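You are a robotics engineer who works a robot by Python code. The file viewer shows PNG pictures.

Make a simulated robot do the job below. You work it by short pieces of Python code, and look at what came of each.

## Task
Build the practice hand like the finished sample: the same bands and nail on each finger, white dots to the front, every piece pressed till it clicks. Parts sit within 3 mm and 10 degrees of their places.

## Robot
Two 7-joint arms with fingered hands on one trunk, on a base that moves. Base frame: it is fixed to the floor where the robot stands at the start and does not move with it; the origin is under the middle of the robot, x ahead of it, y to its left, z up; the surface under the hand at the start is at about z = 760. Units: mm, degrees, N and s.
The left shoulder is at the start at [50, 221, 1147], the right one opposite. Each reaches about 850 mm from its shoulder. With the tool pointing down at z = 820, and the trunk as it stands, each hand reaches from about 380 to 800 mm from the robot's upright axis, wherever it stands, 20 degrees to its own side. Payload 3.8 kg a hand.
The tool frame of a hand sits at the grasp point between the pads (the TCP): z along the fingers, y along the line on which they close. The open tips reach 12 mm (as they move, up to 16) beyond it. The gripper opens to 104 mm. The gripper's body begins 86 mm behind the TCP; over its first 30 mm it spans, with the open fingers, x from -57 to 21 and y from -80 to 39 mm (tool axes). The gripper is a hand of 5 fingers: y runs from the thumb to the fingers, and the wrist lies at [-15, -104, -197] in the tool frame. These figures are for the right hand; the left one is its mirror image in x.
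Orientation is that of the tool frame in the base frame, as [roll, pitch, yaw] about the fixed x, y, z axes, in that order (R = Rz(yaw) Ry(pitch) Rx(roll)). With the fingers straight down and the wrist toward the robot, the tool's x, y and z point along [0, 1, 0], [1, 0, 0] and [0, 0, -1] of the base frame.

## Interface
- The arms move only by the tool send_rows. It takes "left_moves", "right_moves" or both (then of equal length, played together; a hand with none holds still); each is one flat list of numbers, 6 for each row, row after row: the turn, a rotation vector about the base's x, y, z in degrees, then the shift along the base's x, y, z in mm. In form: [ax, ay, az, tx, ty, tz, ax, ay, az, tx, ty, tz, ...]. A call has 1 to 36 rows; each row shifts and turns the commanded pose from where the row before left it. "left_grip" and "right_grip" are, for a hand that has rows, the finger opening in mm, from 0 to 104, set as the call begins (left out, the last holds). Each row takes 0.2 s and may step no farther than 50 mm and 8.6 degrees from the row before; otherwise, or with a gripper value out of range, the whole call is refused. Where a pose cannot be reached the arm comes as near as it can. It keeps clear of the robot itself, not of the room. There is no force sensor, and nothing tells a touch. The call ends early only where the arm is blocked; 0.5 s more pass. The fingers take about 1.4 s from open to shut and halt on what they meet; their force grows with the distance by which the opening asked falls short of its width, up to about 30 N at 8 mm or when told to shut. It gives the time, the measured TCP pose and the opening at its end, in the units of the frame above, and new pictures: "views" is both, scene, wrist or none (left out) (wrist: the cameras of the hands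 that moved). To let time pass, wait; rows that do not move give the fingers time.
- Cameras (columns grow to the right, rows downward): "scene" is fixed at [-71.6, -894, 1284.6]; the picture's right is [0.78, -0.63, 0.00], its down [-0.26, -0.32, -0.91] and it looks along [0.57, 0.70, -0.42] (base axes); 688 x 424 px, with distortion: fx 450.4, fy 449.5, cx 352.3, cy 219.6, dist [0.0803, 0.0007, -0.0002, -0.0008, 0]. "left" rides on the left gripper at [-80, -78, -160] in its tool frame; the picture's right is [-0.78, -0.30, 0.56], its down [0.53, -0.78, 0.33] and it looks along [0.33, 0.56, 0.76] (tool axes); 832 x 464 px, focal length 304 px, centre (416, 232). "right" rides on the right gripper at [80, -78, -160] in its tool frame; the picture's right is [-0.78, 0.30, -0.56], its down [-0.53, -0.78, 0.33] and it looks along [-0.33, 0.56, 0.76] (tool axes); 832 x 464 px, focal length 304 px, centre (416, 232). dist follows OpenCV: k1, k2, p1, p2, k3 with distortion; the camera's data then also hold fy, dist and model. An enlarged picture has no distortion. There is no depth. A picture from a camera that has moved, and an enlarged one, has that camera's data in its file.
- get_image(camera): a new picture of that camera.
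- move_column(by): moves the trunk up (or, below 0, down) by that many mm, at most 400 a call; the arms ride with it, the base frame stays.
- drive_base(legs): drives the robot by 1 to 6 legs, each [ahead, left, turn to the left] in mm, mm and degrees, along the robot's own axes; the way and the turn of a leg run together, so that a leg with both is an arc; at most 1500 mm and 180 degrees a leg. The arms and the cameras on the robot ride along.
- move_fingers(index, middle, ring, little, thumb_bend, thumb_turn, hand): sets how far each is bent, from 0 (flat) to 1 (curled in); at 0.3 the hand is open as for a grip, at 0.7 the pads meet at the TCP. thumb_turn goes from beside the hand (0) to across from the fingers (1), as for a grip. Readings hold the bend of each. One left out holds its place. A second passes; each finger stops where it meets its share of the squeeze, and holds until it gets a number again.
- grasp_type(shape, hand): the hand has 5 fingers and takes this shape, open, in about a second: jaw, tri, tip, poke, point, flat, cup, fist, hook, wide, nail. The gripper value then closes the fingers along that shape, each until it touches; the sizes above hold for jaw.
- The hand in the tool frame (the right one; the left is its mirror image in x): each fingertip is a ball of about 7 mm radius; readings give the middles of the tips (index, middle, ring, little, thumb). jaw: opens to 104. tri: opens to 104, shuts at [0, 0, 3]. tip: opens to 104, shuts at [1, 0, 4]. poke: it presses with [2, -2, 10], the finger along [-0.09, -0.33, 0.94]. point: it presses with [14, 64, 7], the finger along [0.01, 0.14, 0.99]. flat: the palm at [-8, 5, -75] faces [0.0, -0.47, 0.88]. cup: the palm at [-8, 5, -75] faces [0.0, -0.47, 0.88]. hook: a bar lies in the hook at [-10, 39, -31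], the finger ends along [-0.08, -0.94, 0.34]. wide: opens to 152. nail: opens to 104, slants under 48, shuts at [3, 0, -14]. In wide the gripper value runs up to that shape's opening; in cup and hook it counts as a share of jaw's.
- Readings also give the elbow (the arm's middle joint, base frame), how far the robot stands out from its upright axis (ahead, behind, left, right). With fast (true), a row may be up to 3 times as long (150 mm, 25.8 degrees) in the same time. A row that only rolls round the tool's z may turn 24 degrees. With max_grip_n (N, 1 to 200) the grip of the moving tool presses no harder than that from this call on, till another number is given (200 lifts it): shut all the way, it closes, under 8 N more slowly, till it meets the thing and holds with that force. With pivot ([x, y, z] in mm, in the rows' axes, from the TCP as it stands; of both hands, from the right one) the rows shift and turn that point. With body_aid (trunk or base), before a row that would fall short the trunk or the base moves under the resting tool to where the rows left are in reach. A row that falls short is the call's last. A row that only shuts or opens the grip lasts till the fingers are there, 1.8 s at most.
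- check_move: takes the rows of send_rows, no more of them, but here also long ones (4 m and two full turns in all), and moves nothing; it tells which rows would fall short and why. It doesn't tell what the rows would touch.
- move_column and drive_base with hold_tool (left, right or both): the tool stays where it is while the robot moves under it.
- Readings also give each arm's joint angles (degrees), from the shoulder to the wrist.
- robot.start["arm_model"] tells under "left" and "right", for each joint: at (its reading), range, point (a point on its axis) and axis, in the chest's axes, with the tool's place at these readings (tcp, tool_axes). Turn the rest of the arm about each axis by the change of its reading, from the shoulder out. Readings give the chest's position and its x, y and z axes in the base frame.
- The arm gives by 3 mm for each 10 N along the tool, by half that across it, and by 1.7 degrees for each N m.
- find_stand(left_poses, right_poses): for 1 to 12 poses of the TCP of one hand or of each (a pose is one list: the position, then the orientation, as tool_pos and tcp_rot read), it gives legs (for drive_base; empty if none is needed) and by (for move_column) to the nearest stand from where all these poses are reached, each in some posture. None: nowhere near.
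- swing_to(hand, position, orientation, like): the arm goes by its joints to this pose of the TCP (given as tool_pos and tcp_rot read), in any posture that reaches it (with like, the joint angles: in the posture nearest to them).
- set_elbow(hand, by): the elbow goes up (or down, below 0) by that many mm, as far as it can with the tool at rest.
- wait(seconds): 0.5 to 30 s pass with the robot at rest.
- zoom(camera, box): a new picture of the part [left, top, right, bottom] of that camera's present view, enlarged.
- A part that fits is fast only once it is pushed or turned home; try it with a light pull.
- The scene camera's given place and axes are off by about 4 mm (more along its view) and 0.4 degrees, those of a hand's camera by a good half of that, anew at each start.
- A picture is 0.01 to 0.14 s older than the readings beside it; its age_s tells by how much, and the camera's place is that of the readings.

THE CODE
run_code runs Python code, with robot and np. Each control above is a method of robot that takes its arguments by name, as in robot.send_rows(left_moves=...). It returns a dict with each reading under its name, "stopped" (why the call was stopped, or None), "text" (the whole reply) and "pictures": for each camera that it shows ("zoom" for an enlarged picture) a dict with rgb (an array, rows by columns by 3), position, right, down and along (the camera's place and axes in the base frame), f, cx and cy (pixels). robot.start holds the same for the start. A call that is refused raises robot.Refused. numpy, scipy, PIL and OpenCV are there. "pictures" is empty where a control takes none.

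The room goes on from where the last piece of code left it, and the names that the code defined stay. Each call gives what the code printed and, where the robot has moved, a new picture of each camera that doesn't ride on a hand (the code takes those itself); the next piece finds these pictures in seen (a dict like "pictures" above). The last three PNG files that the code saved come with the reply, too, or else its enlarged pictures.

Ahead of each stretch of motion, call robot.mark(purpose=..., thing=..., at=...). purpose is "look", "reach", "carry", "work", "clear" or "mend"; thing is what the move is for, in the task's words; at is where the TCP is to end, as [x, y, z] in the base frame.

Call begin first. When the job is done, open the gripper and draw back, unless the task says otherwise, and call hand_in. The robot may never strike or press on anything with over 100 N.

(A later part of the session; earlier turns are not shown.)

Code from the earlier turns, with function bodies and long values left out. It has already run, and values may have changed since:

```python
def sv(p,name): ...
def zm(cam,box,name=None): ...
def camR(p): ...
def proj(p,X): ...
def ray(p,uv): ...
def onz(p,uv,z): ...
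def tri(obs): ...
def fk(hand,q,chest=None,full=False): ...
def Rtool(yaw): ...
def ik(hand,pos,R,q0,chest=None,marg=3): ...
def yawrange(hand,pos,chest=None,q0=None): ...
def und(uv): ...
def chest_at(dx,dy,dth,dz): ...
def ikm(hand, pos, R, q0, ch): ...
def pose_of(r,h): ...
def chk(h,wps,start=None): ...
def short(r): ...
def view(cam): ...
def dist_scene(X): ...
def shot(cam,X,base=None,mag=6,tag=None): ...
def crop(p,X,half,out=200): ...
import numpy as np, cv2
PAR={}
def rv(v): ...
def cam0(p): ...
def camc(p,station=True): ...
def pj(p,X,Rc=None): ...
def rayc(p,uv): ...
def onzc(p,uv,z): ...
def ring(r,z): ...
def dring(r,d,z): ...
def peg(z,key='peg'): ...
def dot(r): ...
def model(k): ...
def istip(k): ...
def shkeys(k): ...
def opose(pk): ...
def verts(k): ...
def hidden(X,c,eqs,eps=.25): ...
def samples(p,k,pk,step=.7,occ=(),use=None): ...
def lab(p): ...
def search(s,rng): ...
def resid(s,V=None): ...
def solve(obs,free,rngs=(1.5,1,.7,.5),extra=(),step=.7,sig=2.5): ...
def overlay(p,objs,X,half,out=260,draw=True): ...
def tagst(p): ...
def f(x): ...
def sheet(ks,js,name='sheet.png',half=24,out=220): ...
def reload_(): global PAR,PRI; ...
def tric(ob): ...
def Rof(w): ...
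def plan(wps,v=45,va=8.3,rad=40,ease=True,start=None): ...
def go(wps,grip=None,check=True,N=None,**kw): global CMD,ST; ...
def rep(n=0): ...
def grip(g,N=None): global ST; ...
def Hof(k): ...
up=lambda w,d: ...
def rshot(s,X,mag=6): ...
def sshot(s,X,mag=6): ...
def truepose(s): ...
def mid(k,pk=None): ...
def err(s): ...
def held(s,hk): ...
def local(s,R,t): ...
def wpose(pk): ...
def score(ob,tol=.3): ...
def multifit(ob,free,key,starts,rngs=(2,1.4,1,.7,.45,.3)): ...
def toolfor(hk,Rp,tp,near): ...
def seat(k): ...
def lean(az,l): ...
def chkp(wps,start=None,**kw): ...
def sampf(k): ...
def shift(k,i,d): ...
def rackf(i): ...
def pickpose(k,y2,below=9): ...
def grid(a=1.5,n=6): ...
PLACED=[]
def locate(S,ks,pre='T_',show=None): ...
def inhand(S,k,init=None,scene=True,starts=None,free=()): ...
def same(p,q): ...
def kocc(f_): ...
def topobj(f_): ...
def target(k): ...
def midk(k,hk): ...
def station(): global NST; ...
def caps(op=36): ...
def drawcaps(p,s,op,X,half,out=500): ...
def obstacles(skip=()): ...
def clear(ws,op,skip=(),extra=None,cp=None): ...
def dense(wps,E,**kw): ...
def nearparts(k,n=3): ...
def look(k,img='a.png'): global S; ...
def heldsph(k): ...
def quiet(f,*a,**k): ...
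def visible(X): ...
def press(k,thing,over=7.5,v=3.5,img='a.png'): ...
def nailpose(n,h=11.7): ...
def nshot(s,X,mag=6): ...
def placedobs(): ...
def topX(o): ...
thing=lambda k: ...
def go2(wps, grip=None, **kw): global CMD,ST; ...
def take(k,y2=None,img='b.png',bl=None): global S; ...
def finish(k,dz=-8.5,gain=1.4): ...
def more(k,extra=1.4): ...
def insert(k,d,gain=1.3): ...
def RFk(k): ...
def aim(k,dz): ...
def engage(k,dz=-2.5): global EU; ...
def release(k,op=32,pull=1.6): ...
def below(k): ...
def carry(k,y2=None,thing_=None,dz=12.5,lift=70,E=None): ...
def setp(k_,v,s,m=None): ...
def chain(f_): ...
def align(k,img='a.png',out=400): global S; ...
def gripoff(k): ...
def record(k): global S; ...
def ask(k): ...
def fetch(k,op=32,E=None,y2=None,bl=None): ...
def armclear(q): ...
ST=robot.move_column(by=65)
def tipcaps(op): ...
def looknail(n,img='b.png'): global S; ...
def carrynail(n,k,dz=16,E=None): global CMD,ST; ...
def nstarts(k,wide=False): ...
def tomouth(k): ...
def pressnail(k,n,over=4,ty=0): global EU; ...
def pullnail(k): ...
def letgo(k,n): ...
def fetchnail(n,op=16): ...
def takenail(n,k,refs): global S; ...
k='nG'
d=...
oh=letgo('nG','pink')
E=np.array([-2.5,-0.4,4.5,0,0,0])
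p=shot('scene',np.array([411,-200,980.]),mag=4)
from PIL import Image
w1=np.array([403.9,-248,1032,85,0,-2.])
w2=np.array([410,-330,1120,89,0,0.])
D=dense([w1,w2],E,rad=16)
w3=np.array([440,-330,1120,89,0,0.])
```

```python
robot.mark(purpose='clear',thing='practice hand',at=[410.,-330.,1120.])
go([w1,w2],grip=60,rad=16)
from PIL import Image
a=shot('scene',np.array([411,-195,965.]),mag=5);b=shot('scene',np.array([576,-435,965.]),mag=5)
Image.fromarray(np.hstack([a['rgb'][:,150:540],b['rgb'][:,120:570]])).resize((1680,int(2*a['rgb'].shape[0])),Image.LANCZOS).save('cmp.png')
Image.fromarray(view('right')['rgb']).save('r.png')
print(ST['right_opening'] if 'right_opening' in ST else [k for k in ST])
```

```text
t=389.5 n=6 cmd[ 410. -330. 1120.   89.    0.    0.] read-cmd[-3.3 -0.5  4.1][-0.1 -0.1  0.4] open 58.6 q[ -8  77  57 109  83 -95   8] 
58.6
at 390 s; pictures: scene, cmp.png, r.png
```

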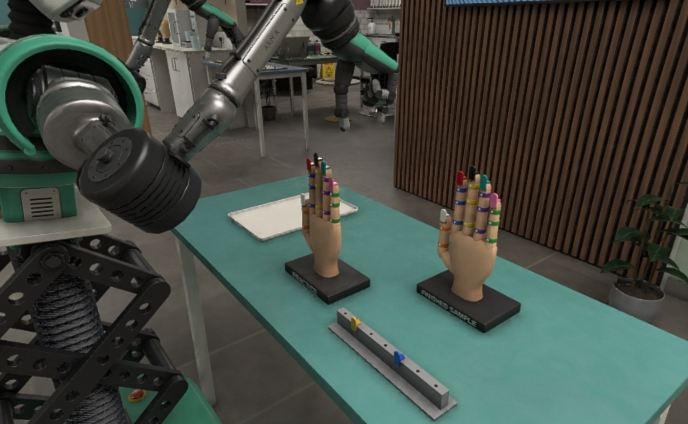

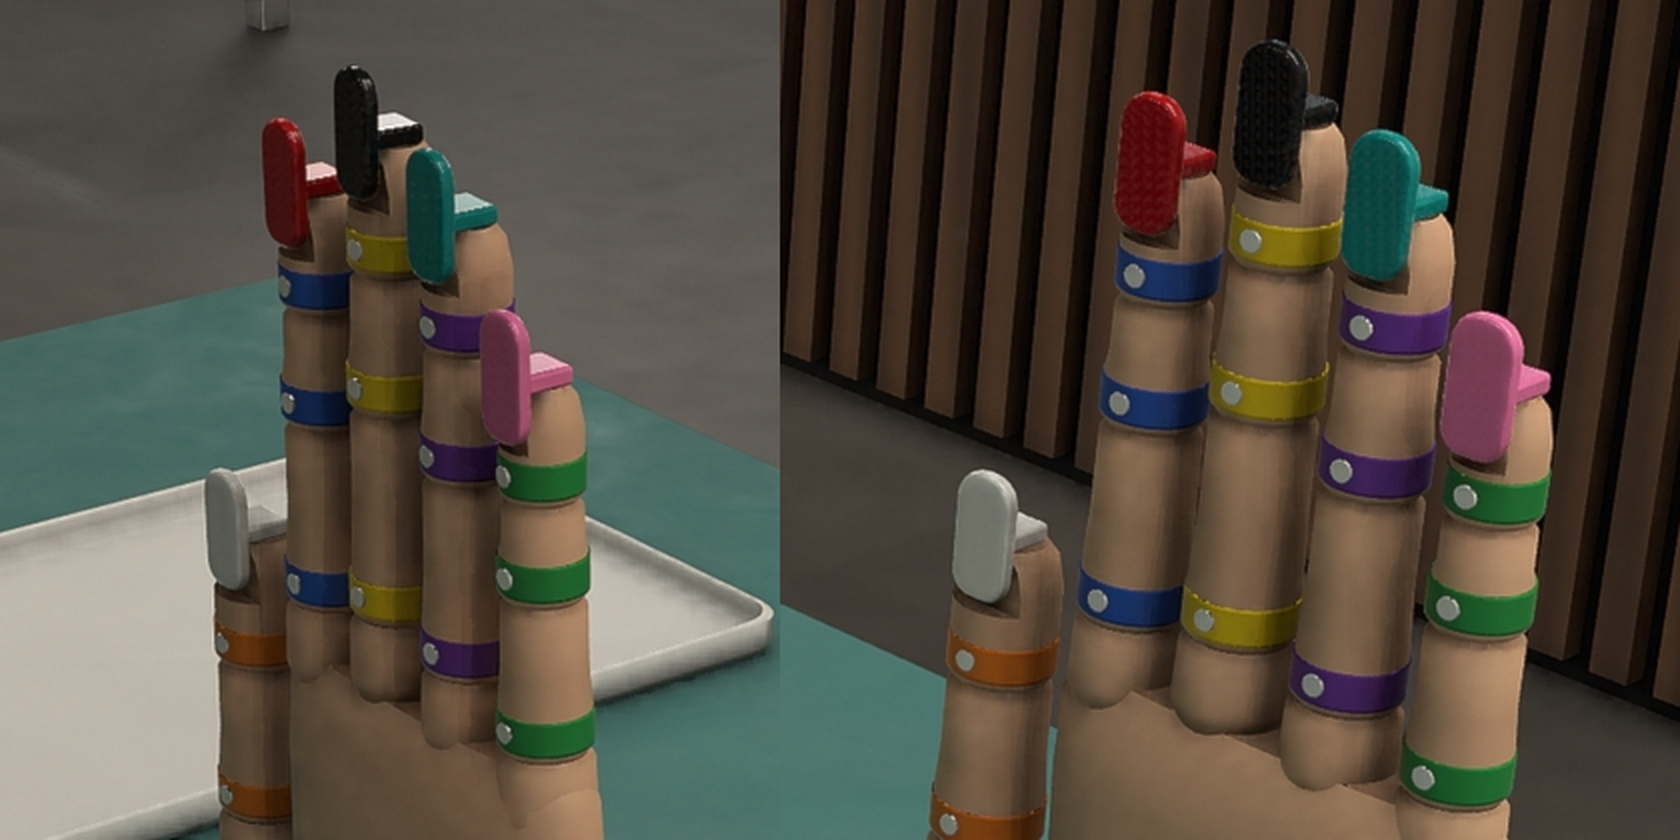

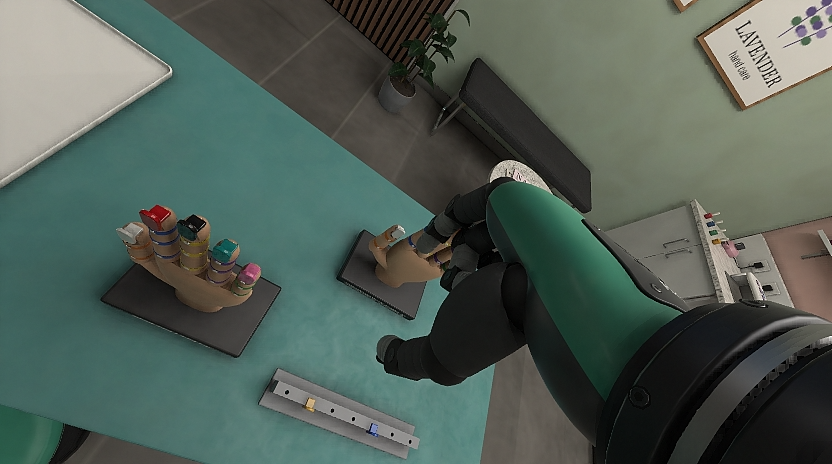

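```python
b_=view('right')
p=shot('right',np.array([411,-200,985.]),base=b_,mag=4)
Image.fromarray(p['rgb']).save('r2.png')
a=shot('scene',np.array([411,-195,900.]),mag=2.6);b=shot('scene',np.array([576,-435,900.]),mag=2.6)
Image.fromarray(np.hstack([a['rgb'][:,170:540],b['rgb'][:,150:560]])).resize((1560,2*a['rgb'].shape[0]),Image.LANCZOS).save('cmp2.png')
for j in PLACED: print(j,np.round(PAR['P_'+j],1))
```

```text
O1 [ 411.7 -138.   858.5    0.2    1.2  179.9]
O2 [ 412.  -138.4  894.3    0.1   -0.6  179.4]
nO [ 411.9 -138.6  923.4    0.6    0.3  178.5]
G1 [ 409.9 -243.4  910.    -0.1    0.1  177.9]
B1 [ 411.2 -168.5  918.2    0.1    0.   181.3]
P1 [ 410.3 -218.4  919.3    0.2    0.1  181.7]
Y1 [ 410.8 -193.4  923.5   -0.     0.3  180.2]
G2 [ 409.9 -243.3  943.     1.     0.6  180.1]
B2 [ 411.2 -168.5  958.1   -0.1    0.1  179.7]
G3 [ 410.1 -243.6  963.8   -0.8   -0.6  179.8]
P2 [ 410.4 -218.6  961.2    0.9    0.3  177.4]
Y2 [ 411.  -193.4  968.4    0.1    0.8  181.1]
P3 [ 410.5 -219.   988.2    1.4   -0.2  178.3]
B3 [ 411.3 -168.5  983.    -0.2   -0.3  176.8]
Y3 [ 411.4 -193.5  997.3    0.5    0.8  180.2]
nB [ 411.2 -168.5 1007.8   -0.3    0.3  176.6]
nY [ 411.7 -193.7 1023.8    0.     1.2  175.7]
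nP [ 410.5 -219.6 1014.     0.5   -0.2  177.8]
nG [ 410.1 -243.7  987.8   -0.4    0.4  177.9]
at 390 s; pictures: r2.png, cmp2.png
```

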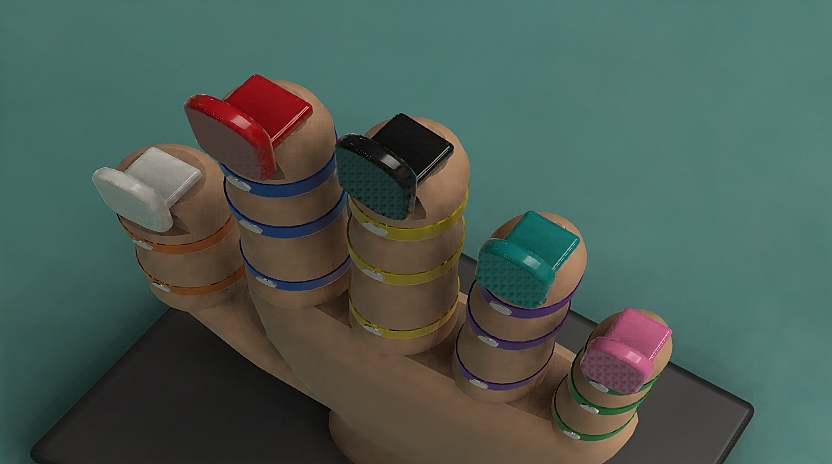

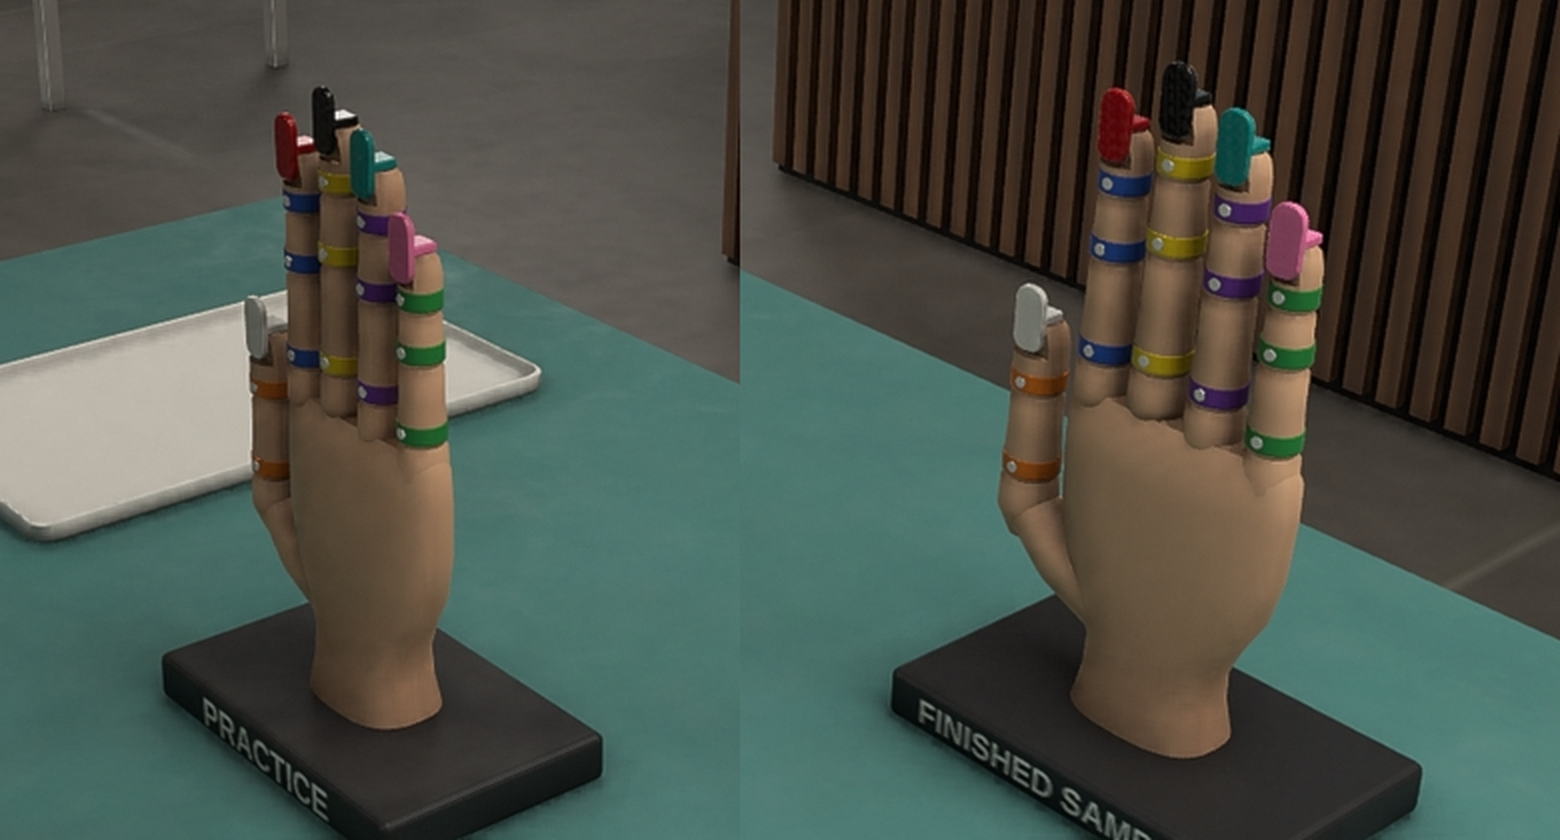

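Request:
hand_in()

```text
Handed in.
```

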